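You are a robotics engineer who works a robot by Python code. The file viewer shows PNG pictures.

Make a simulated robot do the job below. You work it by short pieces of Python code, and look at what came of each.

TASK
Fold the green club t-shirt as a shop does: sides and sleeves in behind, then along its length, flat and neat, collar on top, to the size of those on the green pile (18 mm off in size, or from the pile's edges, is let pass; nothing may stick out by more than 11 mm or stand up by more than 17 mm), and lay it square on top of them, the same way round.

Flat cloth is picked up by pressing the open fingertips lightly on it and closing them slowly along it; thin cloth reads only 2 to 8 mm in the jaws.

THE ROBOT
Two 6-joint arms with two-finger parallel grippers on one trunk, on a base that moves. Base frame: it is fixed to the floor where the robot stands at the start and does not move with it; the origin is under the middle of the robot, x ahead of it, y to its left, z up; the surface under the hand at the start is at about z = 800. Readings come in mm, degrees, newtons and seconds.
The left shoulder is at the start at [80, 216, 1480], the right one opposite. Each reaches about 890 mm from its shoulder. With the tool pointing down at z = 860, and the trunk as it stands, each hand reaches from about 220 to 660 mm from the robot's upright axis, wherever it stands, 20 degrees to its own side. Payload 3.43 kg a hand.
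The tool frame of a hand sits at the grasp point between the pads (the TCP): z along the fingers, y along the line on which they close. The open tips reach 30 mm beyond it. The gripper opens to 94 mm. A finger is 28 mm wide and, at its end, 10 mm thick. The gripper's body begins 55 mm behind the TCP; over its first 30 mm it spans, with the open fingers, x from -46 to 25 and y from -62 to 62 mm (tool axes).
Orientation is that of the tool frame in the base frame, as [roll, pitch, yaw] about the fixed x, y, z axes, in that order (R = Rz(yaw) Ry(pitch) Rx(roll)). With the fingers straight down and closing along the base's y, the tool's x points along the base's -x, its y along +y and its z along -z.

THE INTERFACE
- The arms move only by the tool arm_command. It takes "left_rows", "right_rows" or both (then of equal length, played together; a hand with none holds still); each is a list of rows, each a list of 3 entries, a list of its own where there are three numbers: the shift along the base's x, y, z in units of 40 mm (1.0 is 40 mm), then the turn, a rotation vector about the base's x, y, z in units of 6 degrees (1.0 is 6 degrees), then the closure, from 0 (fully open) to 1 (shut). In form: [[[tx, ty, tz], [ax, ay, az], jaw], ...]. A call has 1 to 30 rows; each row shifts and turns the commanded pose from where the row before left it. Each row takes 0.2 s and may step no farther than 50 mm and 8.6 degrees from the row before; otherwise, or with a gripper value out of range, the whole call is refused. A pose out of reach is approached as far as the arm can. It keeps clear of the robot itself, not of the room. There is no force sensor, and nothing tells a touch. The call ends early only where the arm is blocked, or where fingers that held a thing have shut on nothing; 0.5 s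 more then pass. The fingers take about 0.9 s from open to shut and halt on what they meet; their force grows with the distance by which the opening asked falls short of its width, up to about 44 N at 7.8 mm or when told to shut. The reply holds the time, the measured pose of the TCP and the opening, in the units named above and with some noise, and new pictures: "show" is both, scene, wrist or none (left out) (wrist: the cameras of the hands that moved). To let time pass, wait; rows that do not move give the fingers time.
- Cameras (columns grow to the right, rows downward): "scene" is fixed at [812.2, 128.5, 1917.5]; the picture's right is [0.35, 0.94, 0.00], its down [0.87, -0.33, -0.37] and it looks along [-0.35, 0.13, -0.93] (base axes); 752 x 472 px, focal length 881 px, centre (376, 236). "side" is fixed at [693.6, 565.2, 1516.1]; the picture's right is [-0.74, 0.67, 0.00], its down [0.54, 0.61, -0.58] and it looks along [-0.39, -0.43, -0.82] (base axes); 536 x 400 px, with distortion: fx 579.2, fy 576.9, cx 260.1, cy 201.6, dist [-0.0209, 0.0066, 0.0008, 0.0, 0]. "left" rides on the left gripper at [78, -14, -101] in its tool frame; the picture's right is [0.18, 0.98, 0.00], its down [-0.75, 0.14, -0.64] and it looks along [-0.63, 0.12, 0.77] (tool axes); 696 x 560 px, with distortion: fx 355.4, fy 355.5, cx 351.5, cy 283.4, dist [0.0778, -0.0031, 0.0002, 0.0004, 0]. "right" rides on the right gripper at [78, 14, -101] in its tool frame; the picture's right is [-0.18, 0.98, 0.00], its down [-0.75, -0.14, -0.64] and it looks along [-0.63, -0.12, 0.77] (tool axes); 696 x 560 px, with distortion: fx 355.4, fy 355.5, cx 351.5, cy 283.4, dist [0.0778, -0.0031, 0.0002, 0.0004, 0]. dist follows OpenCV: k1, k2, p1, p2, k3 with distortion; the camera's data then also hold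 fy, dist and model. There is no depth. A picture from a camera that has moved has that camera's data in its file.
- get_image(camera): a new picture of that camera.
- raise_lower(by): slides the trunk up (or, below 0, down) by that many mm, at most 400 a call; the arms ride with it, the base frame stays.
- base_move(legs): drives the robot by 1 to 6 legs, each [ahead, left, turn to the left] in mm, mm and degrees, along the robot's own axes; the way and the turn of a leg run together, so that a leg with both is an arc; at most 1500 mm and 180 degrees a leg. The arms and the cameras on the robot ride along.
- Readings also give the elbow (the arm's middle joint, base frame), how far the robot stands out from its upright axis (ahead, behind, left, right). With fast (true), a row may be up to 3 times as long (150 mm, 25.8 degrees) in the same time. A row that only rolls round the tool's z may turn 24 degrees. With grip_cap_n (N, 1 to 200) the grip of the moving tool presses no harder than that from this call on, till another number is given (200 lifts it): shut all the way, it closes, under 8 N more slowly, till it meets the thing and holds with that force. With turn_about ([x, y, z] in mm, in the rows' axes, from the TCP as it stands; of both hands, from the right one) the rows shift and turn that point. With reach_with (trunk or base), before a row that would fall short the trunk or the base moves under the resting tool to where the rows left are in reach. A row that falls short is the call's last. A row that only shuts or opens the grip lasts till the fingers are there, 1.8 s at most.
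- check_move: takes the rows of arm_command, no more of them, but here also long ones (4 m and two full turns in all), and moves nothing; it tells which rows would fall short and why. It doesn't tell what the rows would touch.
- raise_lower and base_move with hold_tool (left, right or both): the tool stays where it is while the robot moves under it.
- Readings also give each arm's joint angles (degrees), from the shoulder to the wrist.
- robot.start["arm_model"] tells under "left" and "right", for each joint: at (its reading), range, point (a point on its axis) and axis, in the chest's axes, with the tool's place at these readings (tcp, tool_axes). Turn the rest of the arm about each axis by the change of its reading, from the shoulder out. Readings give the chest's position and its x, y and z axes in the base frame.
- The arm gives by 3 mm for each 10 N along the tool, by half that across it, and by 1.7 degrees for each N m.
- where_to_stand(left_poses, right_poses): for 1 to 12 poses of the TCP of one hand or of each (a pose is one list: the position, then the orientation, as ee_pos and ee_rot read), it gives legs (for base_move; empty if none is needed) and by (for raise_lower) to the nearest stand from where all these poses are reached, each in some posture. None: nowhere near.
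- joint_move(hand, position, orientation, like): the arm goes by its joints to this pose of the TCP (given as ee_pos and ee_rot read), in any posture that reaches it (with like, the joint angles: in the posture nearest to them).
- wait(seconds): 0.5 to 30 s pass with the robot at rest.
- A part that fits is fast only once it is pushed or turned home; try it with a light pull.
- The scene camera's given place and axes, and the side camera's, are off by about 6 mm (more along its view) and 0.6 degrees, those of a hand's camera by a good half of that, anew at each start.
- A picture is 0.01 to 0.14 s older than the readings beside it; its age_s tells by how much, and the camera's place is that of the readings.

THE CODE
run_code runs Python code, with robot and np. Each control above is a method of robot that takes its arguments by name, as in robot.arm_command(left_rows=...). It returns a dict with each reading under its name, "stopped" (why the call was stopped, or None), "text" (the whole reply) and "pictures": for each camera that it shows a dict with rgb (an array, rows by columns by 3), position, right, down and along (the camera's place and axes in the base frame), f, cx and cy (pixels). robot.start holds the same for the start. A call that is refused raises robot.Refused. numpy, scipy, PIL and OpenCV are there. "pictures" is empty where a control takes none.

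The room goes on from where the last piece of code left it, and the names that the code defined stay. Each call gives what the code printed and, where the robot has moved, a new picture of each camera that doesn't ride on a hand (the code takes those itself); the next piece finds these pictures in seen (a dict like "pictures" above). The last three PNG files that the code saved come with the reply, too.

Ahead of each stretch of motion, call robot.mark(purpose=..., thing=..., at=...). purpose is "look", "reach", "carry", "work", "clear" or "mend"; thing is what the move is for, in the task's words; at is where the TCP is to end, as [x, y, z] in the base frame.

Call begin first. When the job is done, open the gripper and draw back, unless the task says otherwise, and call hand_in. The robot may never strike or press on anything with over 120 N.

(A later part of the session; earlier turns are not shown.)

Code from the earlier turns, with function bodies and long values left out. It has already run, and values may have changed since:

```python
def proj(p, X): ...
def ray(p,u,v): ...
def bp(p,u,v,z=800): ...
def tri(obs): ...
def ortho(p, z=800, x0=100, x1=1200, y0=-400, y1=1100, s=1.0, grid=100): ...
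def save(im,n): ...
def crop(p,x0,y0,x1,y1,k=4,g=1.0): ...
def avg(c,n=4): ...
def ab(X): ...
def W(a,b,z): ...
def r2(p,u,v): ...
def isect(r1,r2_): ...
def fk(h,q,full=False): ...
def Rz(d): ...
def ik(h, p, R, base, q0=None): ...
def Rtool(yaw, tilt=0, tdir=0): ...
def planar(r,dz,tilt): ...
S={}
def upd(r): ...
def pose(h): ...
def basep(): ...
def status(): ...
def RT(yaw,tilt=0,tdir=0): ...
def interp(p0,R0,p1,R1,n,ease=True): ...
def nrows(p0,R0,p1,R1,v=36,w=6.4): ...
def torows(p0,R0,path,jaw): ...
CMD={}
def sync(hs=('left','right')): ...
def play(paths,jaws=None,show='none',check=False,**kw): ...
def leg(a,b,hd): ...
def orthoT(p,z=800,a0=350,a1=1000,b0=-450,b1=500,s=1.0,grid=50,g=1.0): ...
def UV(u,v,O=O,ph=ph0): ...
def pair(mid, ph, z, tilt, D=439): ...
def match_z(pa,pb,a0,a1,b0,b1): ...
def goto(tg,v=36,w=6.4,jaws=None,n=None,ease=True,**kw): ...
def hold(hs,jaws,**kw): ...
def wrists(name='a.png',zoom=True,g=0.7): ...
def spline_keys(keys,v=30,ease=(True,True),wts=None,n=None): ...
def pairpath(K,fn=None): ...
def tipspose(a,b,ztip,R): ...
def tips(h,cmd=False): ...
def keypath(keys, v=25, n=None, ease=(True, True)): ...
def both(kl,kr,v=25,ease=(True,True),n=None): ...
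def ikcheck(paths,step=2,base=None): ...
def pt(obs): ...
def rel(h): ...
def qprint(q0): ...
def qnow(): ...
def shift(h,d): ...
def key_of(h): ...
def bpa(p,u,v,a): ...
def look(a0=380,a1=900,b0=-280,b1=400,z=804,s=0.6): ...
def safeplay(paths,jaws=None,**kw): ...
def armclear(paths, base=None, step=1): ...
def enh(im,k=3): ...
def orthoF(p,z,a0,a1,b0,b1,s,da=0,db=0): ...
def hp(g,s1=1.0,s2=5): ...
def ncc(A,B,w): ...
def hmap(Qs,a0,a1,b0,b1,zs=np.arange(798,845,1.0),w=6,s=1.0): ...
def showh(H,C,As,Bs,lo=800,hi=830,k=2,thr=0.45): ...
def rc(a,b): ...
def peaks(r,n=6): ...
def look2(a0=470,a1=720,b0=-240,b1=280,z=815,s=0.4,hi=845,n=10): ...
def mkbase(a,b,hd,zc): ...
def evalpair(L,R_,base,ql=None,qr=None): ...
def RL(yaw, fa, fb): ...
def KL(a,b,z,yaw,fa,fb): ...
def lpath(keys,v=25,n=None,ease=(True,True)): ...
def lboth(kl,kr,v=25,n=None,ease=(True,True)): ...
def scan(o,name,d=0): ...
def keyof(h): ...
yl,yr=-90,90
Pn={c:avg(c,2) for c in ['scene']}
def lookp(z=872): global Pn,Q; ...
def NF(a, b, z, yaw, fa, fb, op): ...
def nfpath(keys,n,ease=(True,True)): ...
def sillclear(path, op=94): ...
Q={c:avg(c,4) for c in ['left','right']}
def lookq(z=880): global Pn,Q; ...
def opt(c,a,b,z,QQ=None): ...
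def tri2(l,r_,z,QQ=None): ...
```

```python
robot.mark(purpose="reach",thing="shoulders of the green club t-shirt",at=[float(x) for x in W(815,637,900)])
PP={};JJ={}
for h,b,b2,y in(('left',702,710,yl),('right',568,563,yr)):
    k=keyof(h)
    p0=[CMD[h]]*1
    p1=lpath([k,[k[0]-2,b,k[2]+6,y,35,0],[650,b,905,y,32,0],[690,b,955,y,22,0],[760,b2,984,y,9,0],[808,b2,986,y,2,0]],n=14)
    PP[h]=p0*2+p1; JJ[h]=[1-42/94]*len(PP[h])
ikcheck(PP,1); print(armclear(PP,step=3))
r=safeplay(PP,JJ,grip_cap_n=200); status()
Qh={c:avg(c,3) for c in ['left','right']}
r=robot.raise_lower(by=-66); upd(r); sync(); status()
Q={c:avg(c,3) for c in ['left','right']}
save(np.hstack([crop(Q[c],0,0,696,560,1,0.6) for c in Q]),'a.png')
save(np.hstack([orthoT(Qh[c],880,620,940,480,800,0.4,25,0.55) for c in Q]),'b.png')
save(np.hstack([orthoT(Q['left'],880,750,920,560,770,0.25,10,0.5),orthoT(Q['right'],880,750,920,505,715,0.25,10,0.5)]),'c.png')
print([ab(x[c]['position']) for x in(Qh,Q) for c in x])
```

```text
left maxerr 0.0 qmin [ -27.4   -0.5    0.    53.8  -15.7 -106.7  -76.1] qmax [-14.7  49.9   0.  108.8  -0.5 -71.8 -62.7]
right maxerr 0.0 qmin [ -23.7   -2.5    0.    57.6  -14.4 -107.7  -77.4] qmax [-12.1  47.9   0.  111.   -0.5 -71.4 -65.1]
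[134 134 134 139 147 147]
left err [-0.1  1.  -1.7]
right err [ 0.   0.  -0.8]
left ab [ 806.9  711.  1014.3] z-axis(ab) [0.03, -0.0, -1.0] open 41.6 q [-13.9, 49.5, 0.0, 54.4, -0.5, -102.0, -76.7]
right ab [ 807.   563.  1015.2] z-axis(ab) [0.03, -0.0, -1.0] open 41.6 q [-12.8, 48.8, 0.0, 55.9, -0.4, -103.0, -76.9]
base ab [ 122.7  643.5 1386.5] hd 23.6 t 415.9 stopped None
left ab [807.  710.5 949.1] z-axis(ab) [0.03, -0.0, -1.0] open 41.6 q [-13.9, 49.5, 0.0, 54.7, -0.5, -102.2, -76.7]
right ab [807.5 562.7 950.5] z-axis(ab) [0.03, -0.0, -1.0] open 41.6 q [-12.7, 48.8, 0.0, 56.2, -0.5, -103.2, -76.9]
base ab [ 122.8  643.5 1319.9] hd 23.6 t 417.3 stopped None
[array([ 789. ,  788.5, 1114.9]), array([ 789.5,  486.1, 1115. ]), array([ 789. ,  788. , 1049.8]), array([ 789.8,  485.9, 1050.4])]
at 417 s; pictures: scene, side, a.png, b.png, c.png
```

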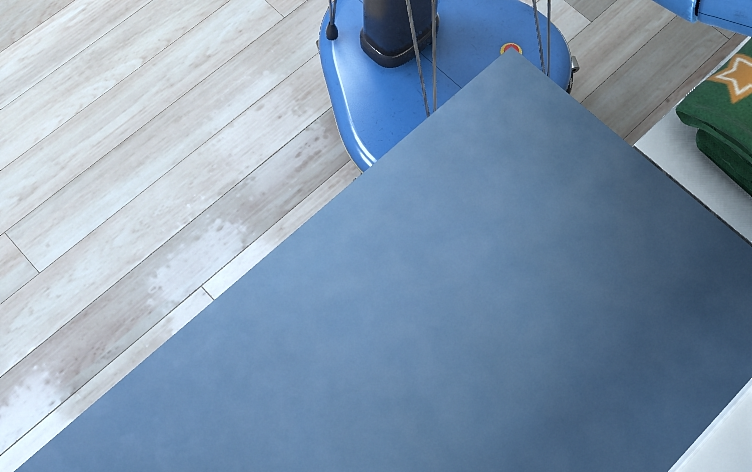

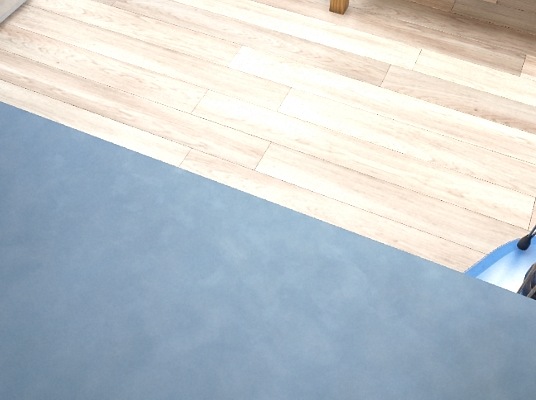

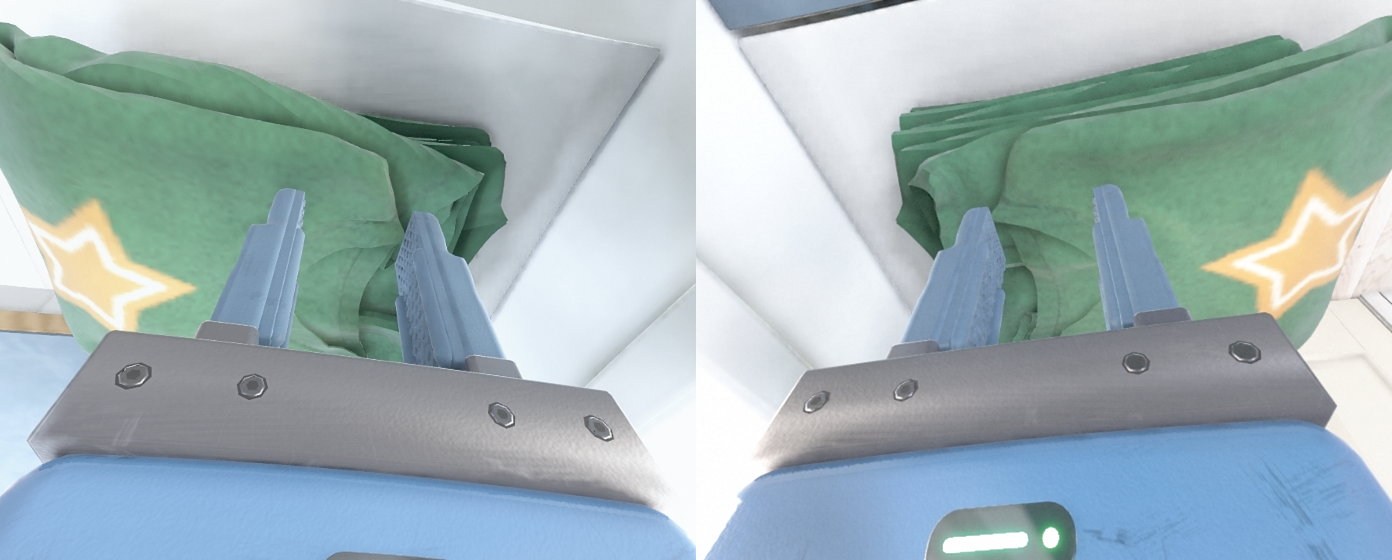

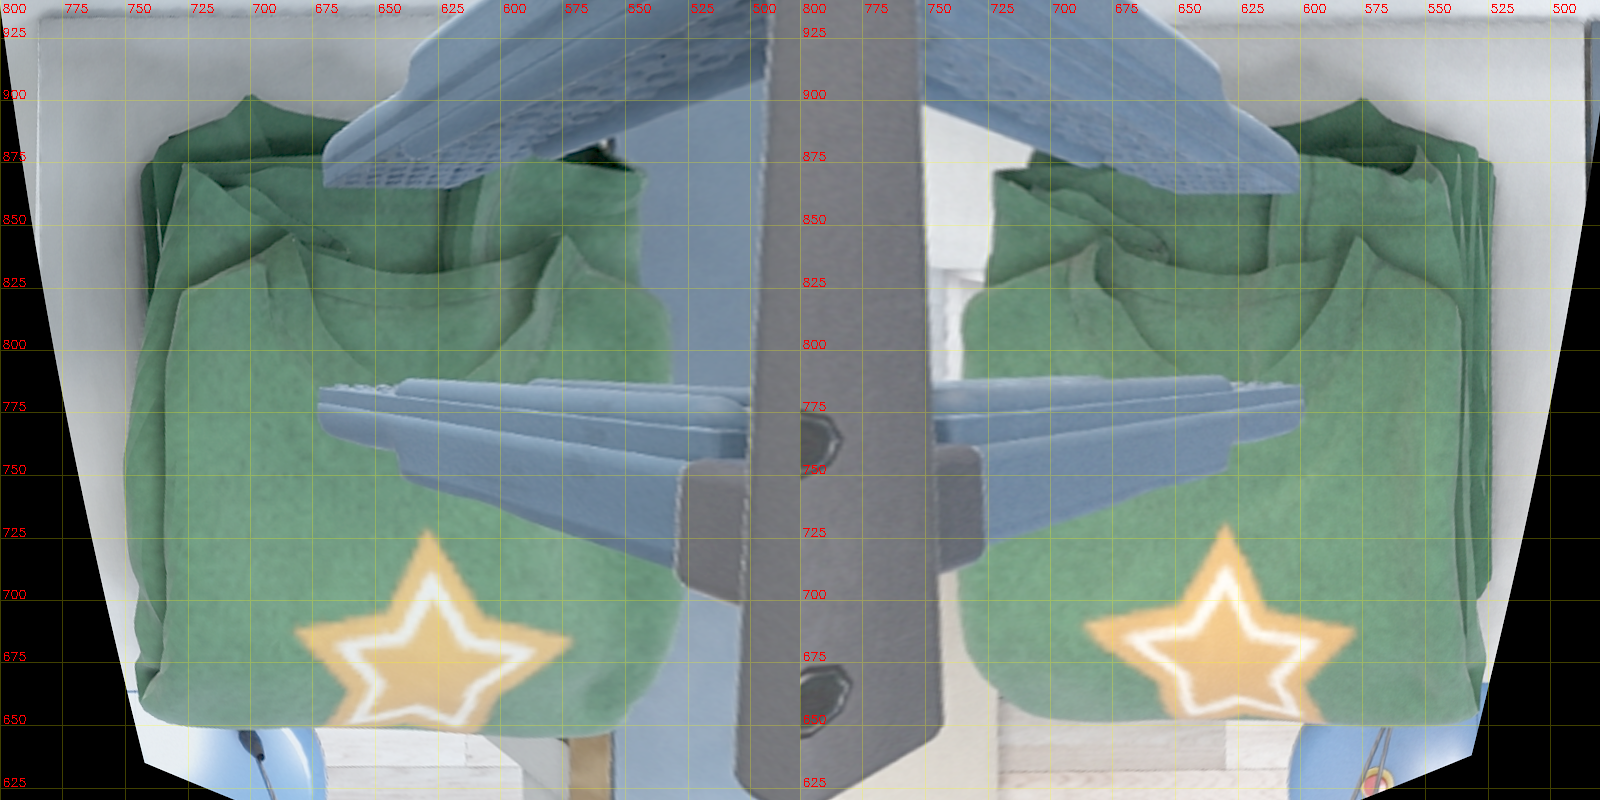

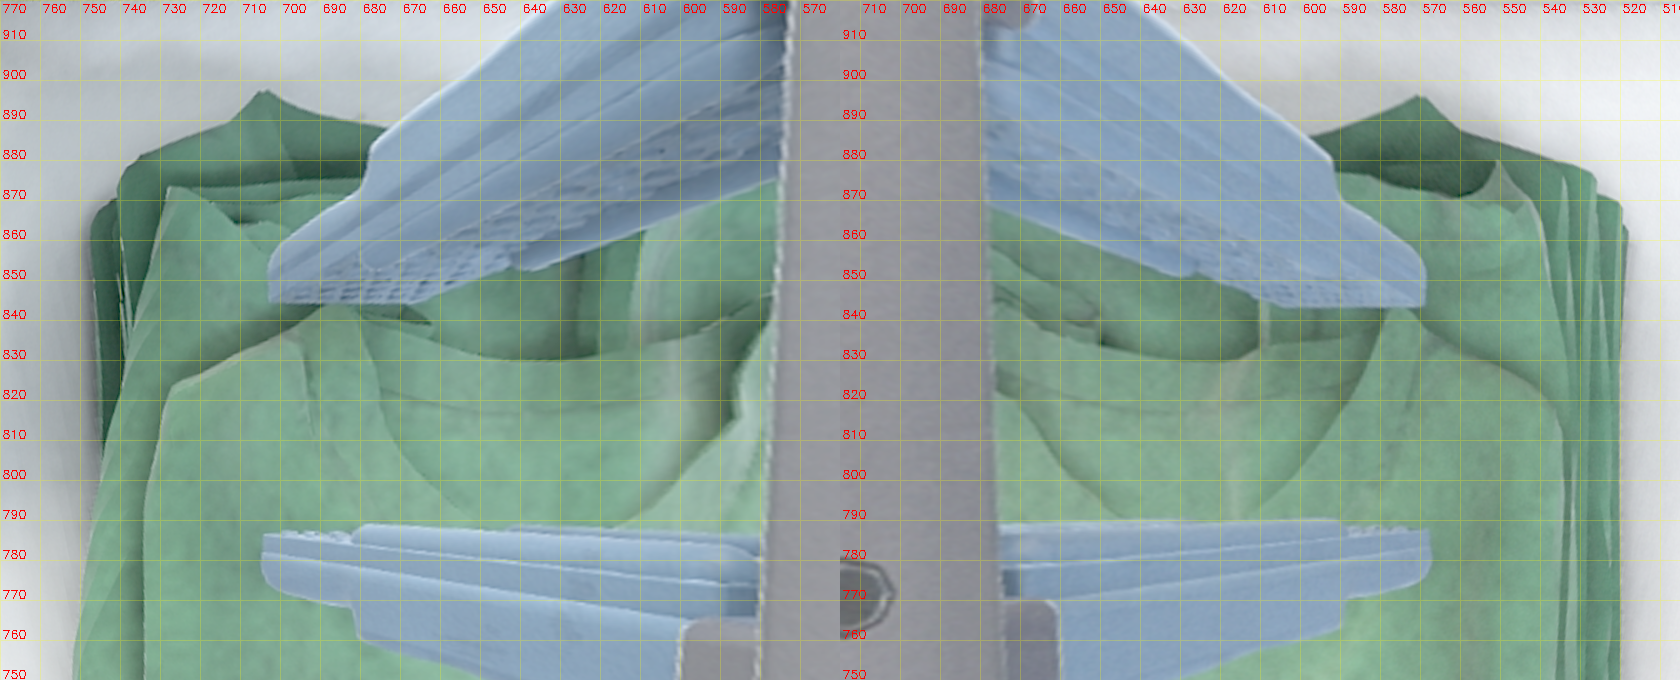

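```python
PP={};JJ={}
for h,b,y in(('left',711,yl),('right',556,yr)):
    k=keyof(h)
    p1,j1=nfpath([[k[0]-21,k[1],k[2],y,2,0,42],[799,b,895,y,0,0,42],[800,b,873,y,-2,0,42]],6)
    p2,j2=nfpath([[800,b,873,y,-2,0,42],[806,b,872.5,y,-2,0,8]],8)
    PP[h]=p1+p2; JJ[h]=j1+j2[1:]+[1.0]
    PP[h]+= [NF(807,b,873.5,y,-1,0,4)]*2; JJ[h]+=[1.0,1.0]
    print(sillclear(PP[h],42))
ikcheck(PP,1)
r=safeplay(PP,JJ); status()
lookq()
```

```text
[848. 854. 881. 884. 886. 887. 886. 885. 883. 881. 879. 878. 876. 876. 873. 873.]
[848. 853. 881. 884. 886. 887. 886. 885. 883. 881. 879. 878. 876. 876. 873. 873.]
left maxerr 0.0 qmin [ -14.5   50.6    0.    23.9   -0.4 -100.7  -76.7] qmax [-14.   60.6   0.   51.8   0.5 -86.4 -76.2]
right maxerr 0.0 qmin [ -11.8   48.7    0.    34.3   -0.4 -102.8  -78.5] qmax [-10.9  55.5   0.   55.9   0.4 -91.8 -77.6]
left err [-0.7  0.5 -0.3]
right err [-1.4  0.3 -0.1]
left ab [808.8 711.5 903.2] z-axis(ab) [-0.02, 0.0, -1.0] open 3.0 q [-13.6, 52.6, 0.0, 40.2, 0.2, -94.1, -76.9]
right ab [808.1 556.3 903.4] z-axis(ab) [-0.02, -0.0, -1.0] open 2.9 q [-11.9, 50.8, 0.0, 43.8, 0.3, -95.9, -77.7]
base ab [ 122.7  643.5 1320. ] hd 23.6 t 422.5 stopped None
[ 796.5  789.  1005.1] [ 796.   479.6 1004.2]
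at 427 s; pictures: scene, side, a.png, b.png, c.png
```

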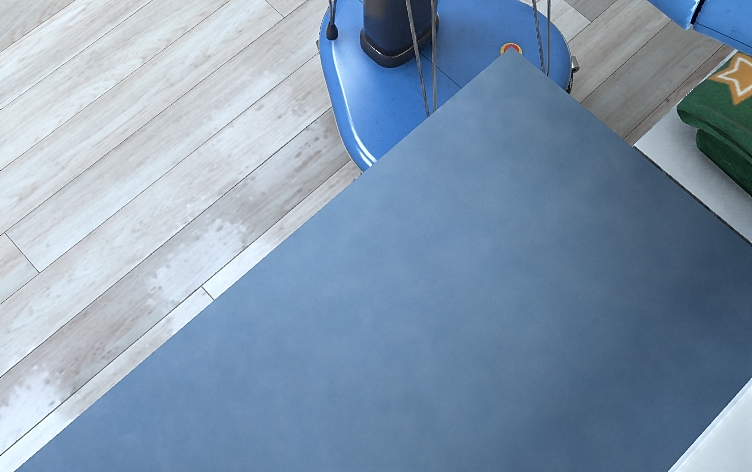

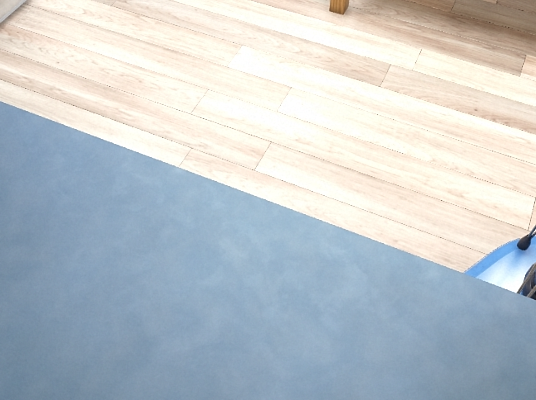

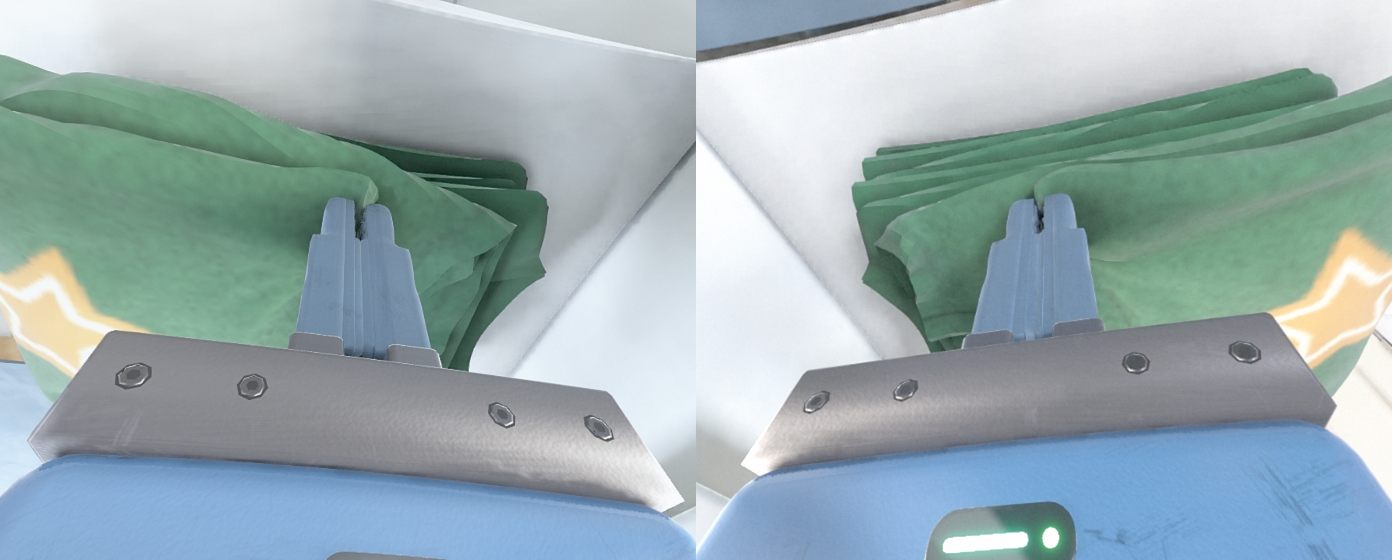

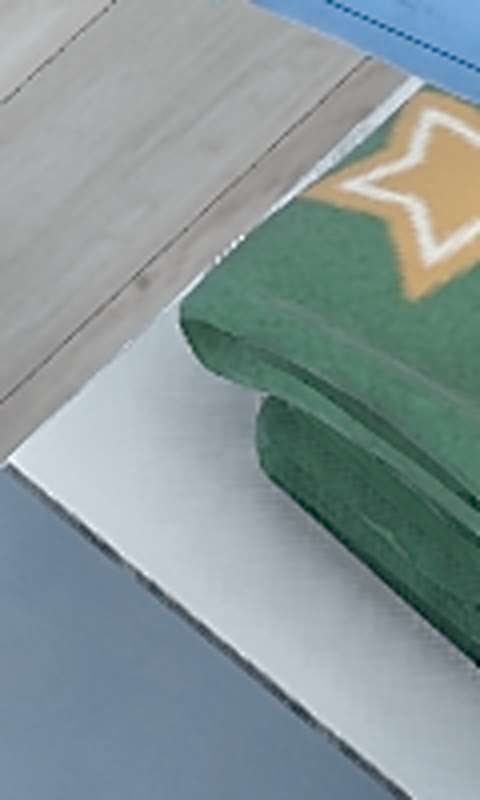

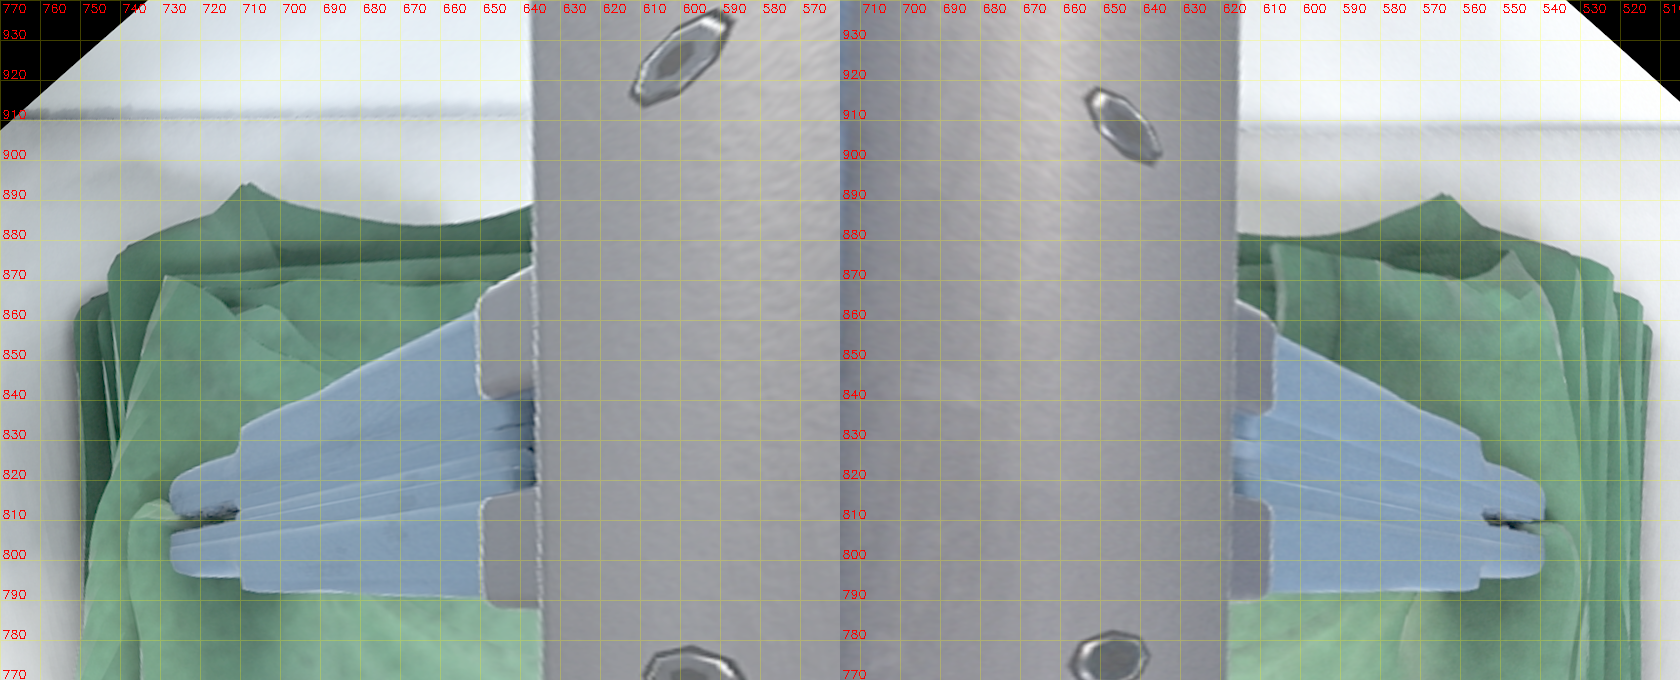

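```python
robot.mark(purpose="work",thing="green club t-shirt: draw the collar half forward over the hem",at=[float(x) for x in W(862,637,915)])
kl=keyof('left'); kr=keyof('right')
PP=lboth([kl,[813,711.5,897,yl,2,0],[832,713,911,yl,8,0],[852,714.5,910,yl,14,0]],[kr,[813,556.5,897,yr,2,0],[832,558,911,yr,8,0],[853,559.5,910,yr,14,0]],n=12)
print(sillclear(PP['left'],4)); ikcheck(PP,1)
r=safeplay(PP); status()
lookq()
```

```text
n 12 dist [155. 155. 155. 155. 155. 155. 155. 155. 155. 155. 155. 155.]
[872. 872. 872. 872. 833. 836. 840. 844. 849. 854. 857. 859.]
left maxerr 0.0 qmin [-14.4  48.1   0.   40.6  -3.3 -97.2 -76.6] qmax [-14.3  52.7   0.   54.3   0.2 -88.8 -76.3]
right maxerr 0.0 qmin [-11.8  46.5   0.   46.3  -3.  -99.3 -78.1] qmax [-11.2  49.8   0.   57.5   0.1 -90.2 -77.9]
left err [-0.2  0.7  0.2]
right err [-0.9  0.3 -1.2]
left ab [844.5 715.2 939.3] z-axis(ab) [0.24, 0.0, -0.97] open 3.0 q [-13.6, 47.6, 0.0, 55.4, -3.2, -89.3, -77.2]
right ab [844.8 559.8 937.9] z-axis(ab) [0.24, -0.0, -0.97] open 2.9 q [-12.6, 46.8, 0.0, 56.6, -3.2, -89.7, -77.3]
base ab [ 122.7  643.5 1320. ] hd 23.6 t 431.4 stopped None
[ 805.7  792.9 1033.9] [ 806.2  482.9 1031.8]
at 432 s; pictures: scene, side, a.png, b.png, c.png
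```

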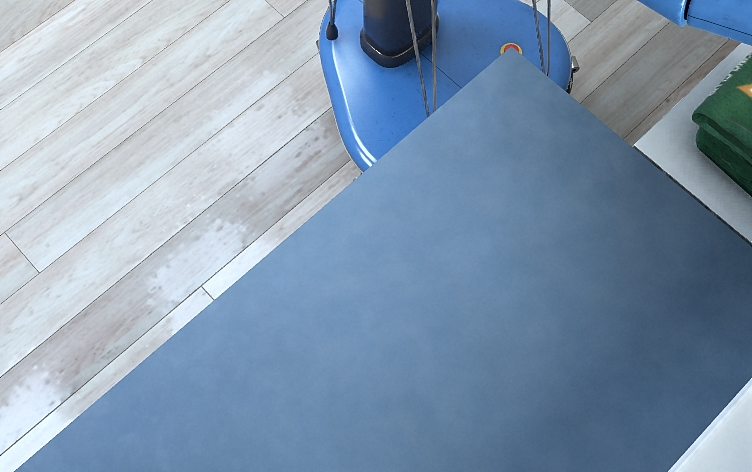

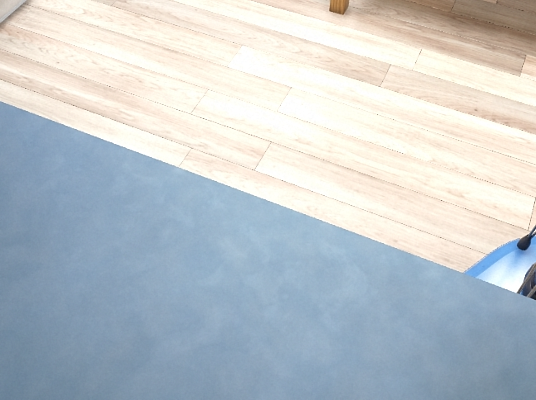

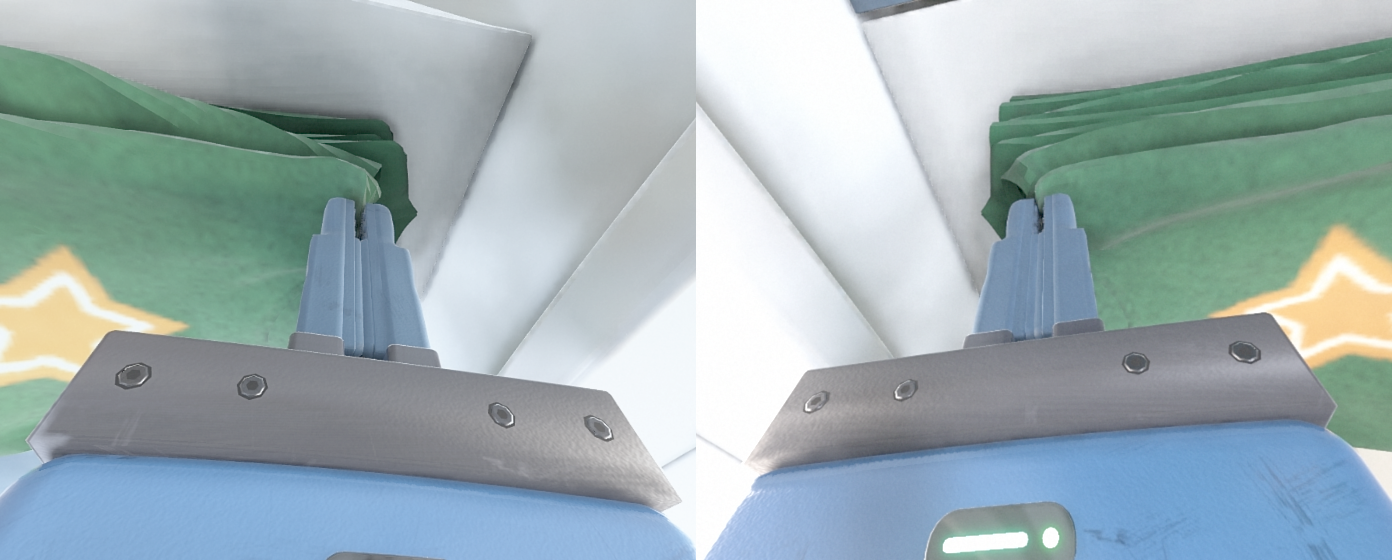

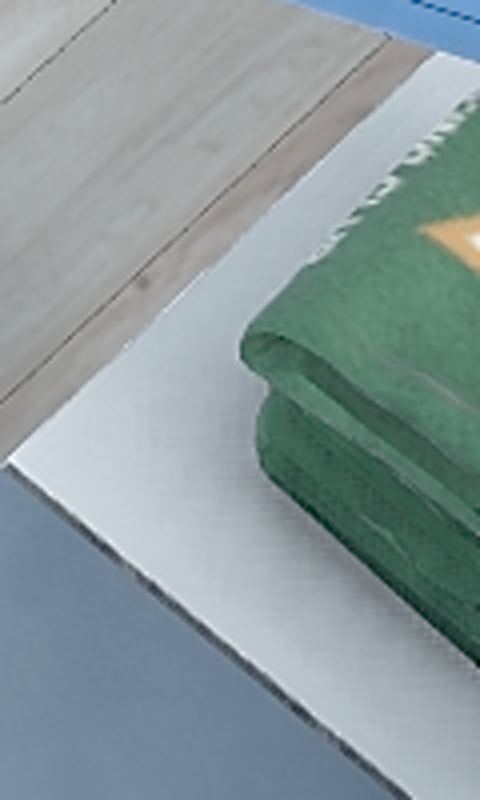

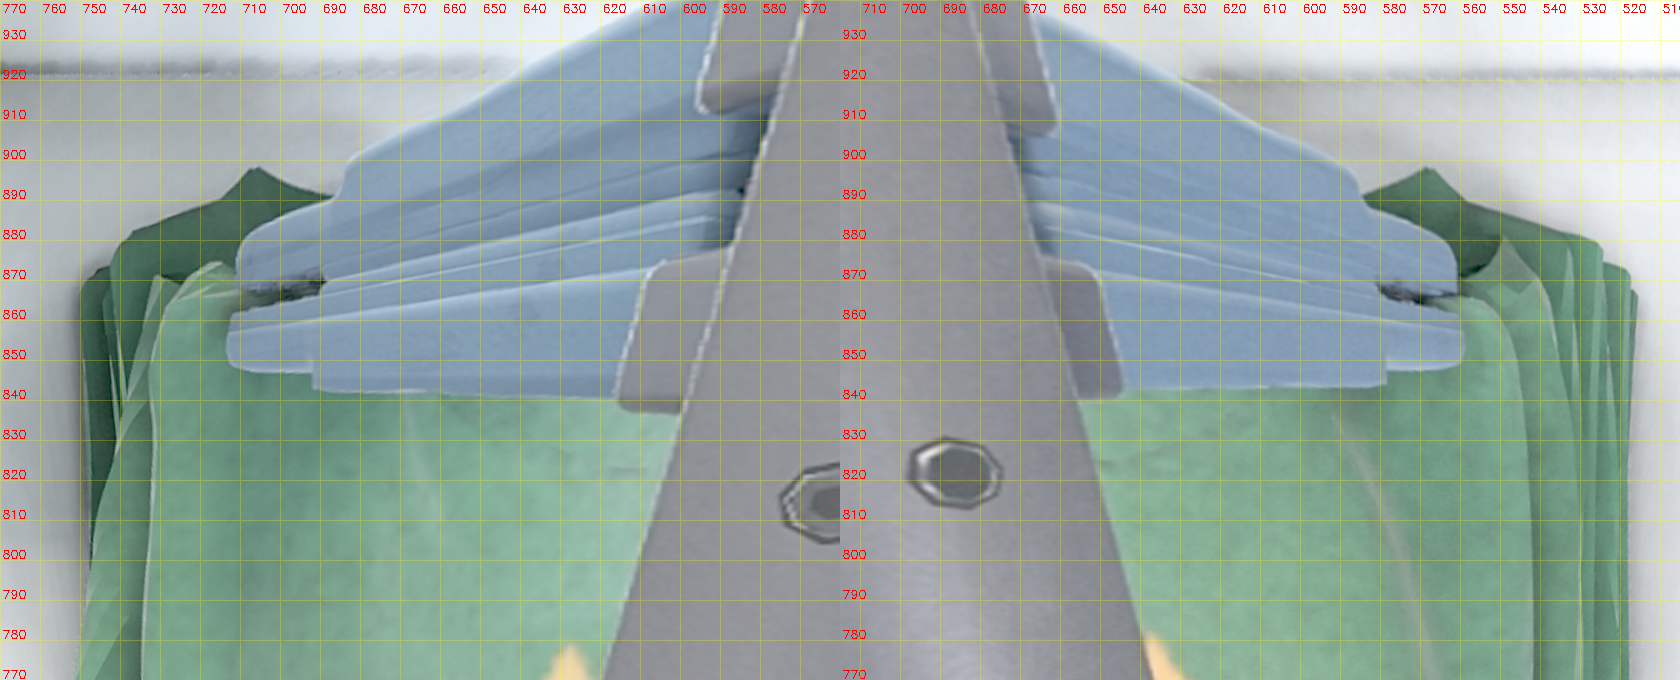

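```python
PP=lboth([[852,714.5,910,yl,14,0],[865,715,903,yl,18,0],[870,715,888,yl,20,0]],[[853,559.5,910,yr,14,0],[866,559.5,903,yr,18,0],[871,559.5,888,yr,20,0]],n=7)
print(sillclear(PP['left'],4)); ikcheck(PP,1)
r=safeplay(PP); status()
lookq()
def scortho(z=872): return orthoT(Pn['scene'],z,620,800,490,700,0.25,10,0.55)
save(np.hstack([scortho(872),scortho(845)]),'b.png')
```

```text
n 7 dist [155. 155. 155. 156. 156. 156. 156.]
[861. 864. 867. 868. 869. 869. 869.]
left maxerr 0.0 qmin [-14.4  46.3   0.   52.5  -4.8 -88.1 -76.6] qmax [-14.4  48.    0.   54.3  -3.4 -79.4 -76.1]
right maxerr 0.0 qmin [-11.9  44.6   0.   55.7  -4.3 -89.5 -77.9] qmax [-11.8  46.4   0.   57.4  -3.1 -80.8 -77.5]
left err [-0.4  0.3 -0.3]
right err [-1.2  0.4 -0.9]
left ab [859.3 715.3 915.9] z-axis(ab) [0.34, -0.0, -0.94] open 3.0 q [-13.7, 46.1, 0.0, 53.0, -4.4, -79.9, -76.7]
right ab [859.5 559.9 915.3] z-axis(ab) [0.34, -0.0, -0.94] open 2.7 q [-12.7, 45.2, 0.0, 54.6, -4.6, -80.5, -76.9]
base ab [ 122.7  643.5 1320. ] hd 23.6 t 433.7 stopped None
[ 811.8  793.2 1006.4] [ 811.7  483.2 1005.1]
at 438 s; pictures: scene, side, a.png, c.png, b.png
```

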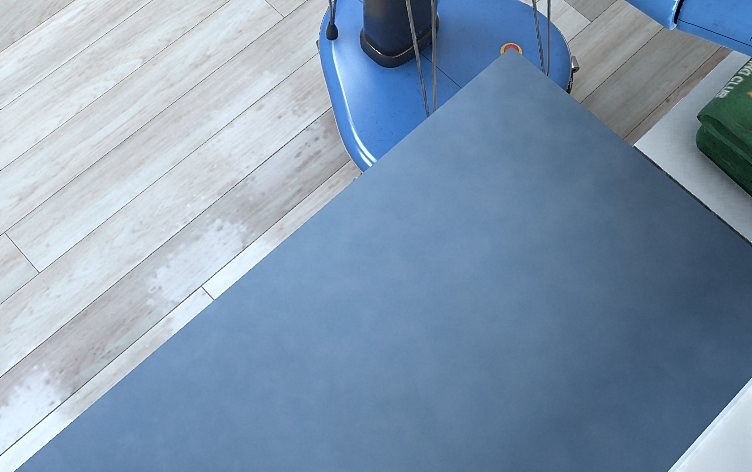

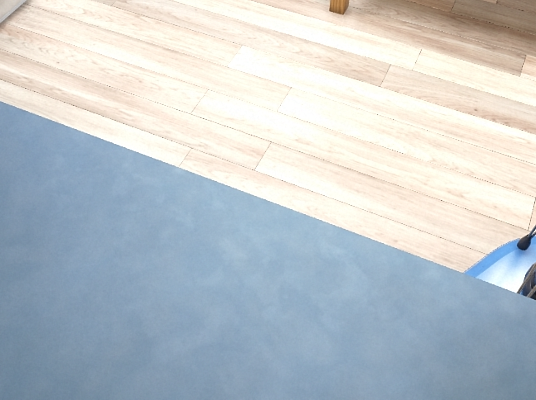

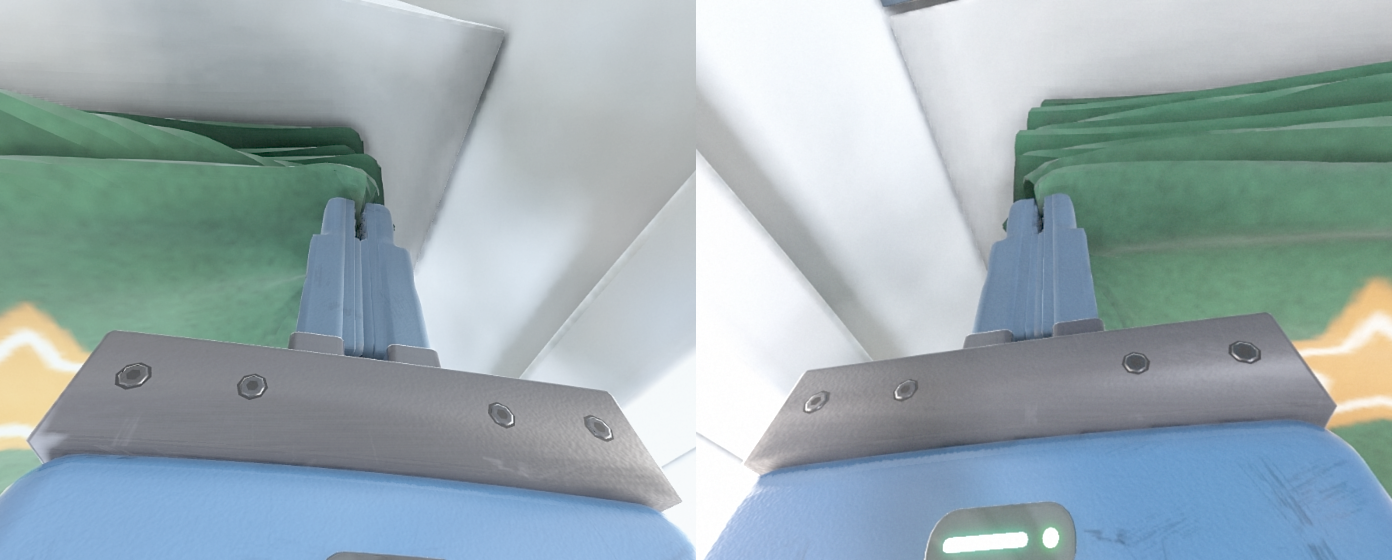

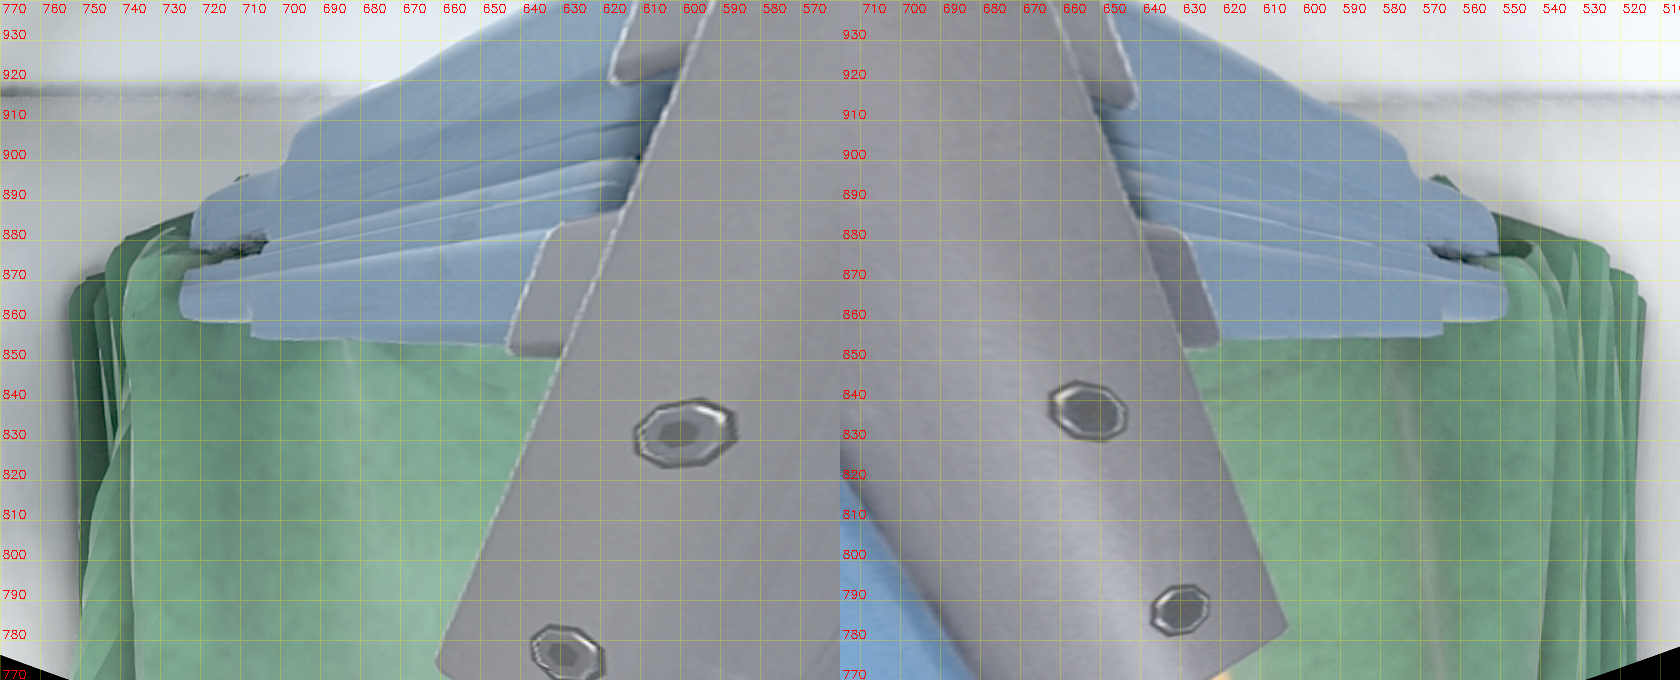

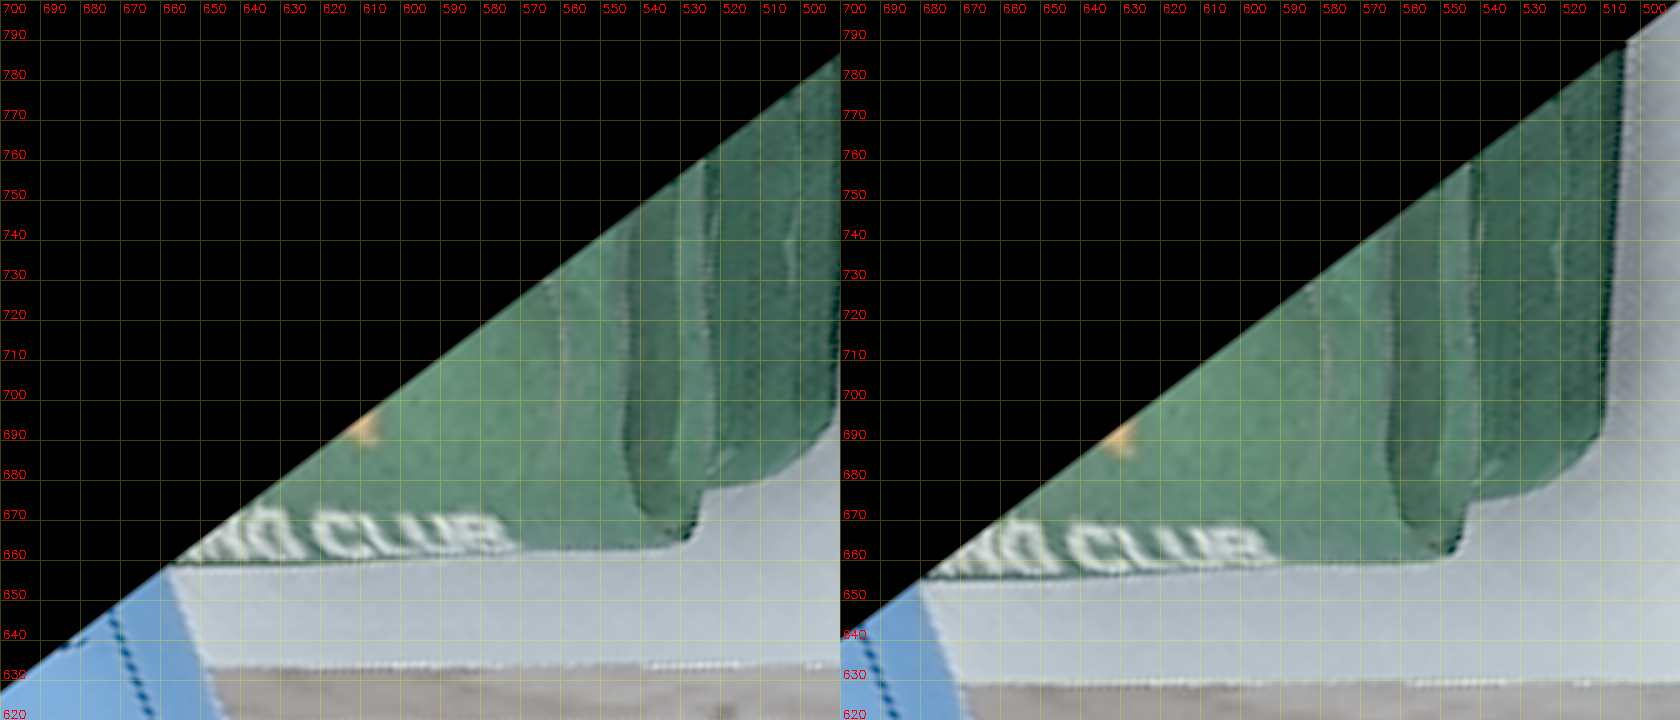

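```python
robot.mark(purpose="clear",thing="green club t-shirt",at=[float(x) for x in W(770,637,1010)])
PP={};JJ={}
for h,a,b,y in(('left',868.6,715,yl),('right',869.6,559.5,yr)):
    p1,j1=nfpath([[a,b,887.5,y,20,0,3],[a+4,b,887,y,28,0,34]],6)
    p2,j2=nfpath([[a+4,b,887,y,28,0,34],[a+3,b,903,y,30,0,34],[835,b,945,y,26,0,34],[765,b,975,y,16,0,34]],9)
    PP[h]=p1+[p1[-1]]+p2; JJ[h]=j1[1:]+j1[-1:]*2+j2
    print(sillclear(PP[h],34))
ikcheck(PP,1)
r=safeplay(PP,JJ); status()
def over(z=880):
    global Q,Pn
    Q={c:avg(c,3) for c in ['left','right']}; Pn={c:avg(c,2) for c in ['scene']}
    save(np.hstack([crop(Q[c],0,0,696,560,1,0.6) for c in Q]),'a.png')
    save(np.hstack([orthoT(Q[c],z,620,940,480,800,0.4,25,0.55) for c in Q]),'b.png')
    save(np.hstack([scortho(872),crop(Pn['scene'],632,40,752,220,4,0.6)]),'c.png')
    print([ab(Q[c]['position']) for c in Q])
over()
```

```text
[885. 887. 890. 893. 894. 897. 897. 897. 901. 897. 880. 864. 847. 828. 763. 755.]
[886. 888. 891. 894. 895. 898. 898. 898. 902. 898. 880. 864. 847. 828. 763. 755.]
left maxerr 0.0 qmin [ -16.3   38.1    0.    52.9   -7.3 -108.6  -76.7] qmax [-14.5  46.1   0.   86.   -4.5 -73.1 -75.5]
right maxerr 0.0 qmin [ -13.7   36.9    0.    56.    -6.7 -109.6  -77.9] qmax [-12.   44.4   0.   88.3  -4.2 -74.2 -76.9]
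left err [-0.1  0.3  0.1]
right err [-1.7  0.9 -0.9]
left ab [ 773.   715.3 1008.6] z-axis(ab) [0.27, -0.0, -0.96] open 35.0 q [-15.4, 38.0, 0.0, 86.4, -4.2, -109.0, -77.0]
right ab [ 771.4  560.4 1007.6] z-axis(ab) [0.28, -0.0, -0.96] open 34.6 q [-14.6, 37.0, 0.0, 87.9, -4.5, -109.3, -77.1]
base ab [ 122.7  643.5 1320. ] hd 23.6 t 443.6 stopped None
[array([ 731.6,  793.3, 1101.9]), array([ 729.7,  483.5, 1100. ])]
at 444 s; pictures: scene, side, a.png, b.png, c.png
```

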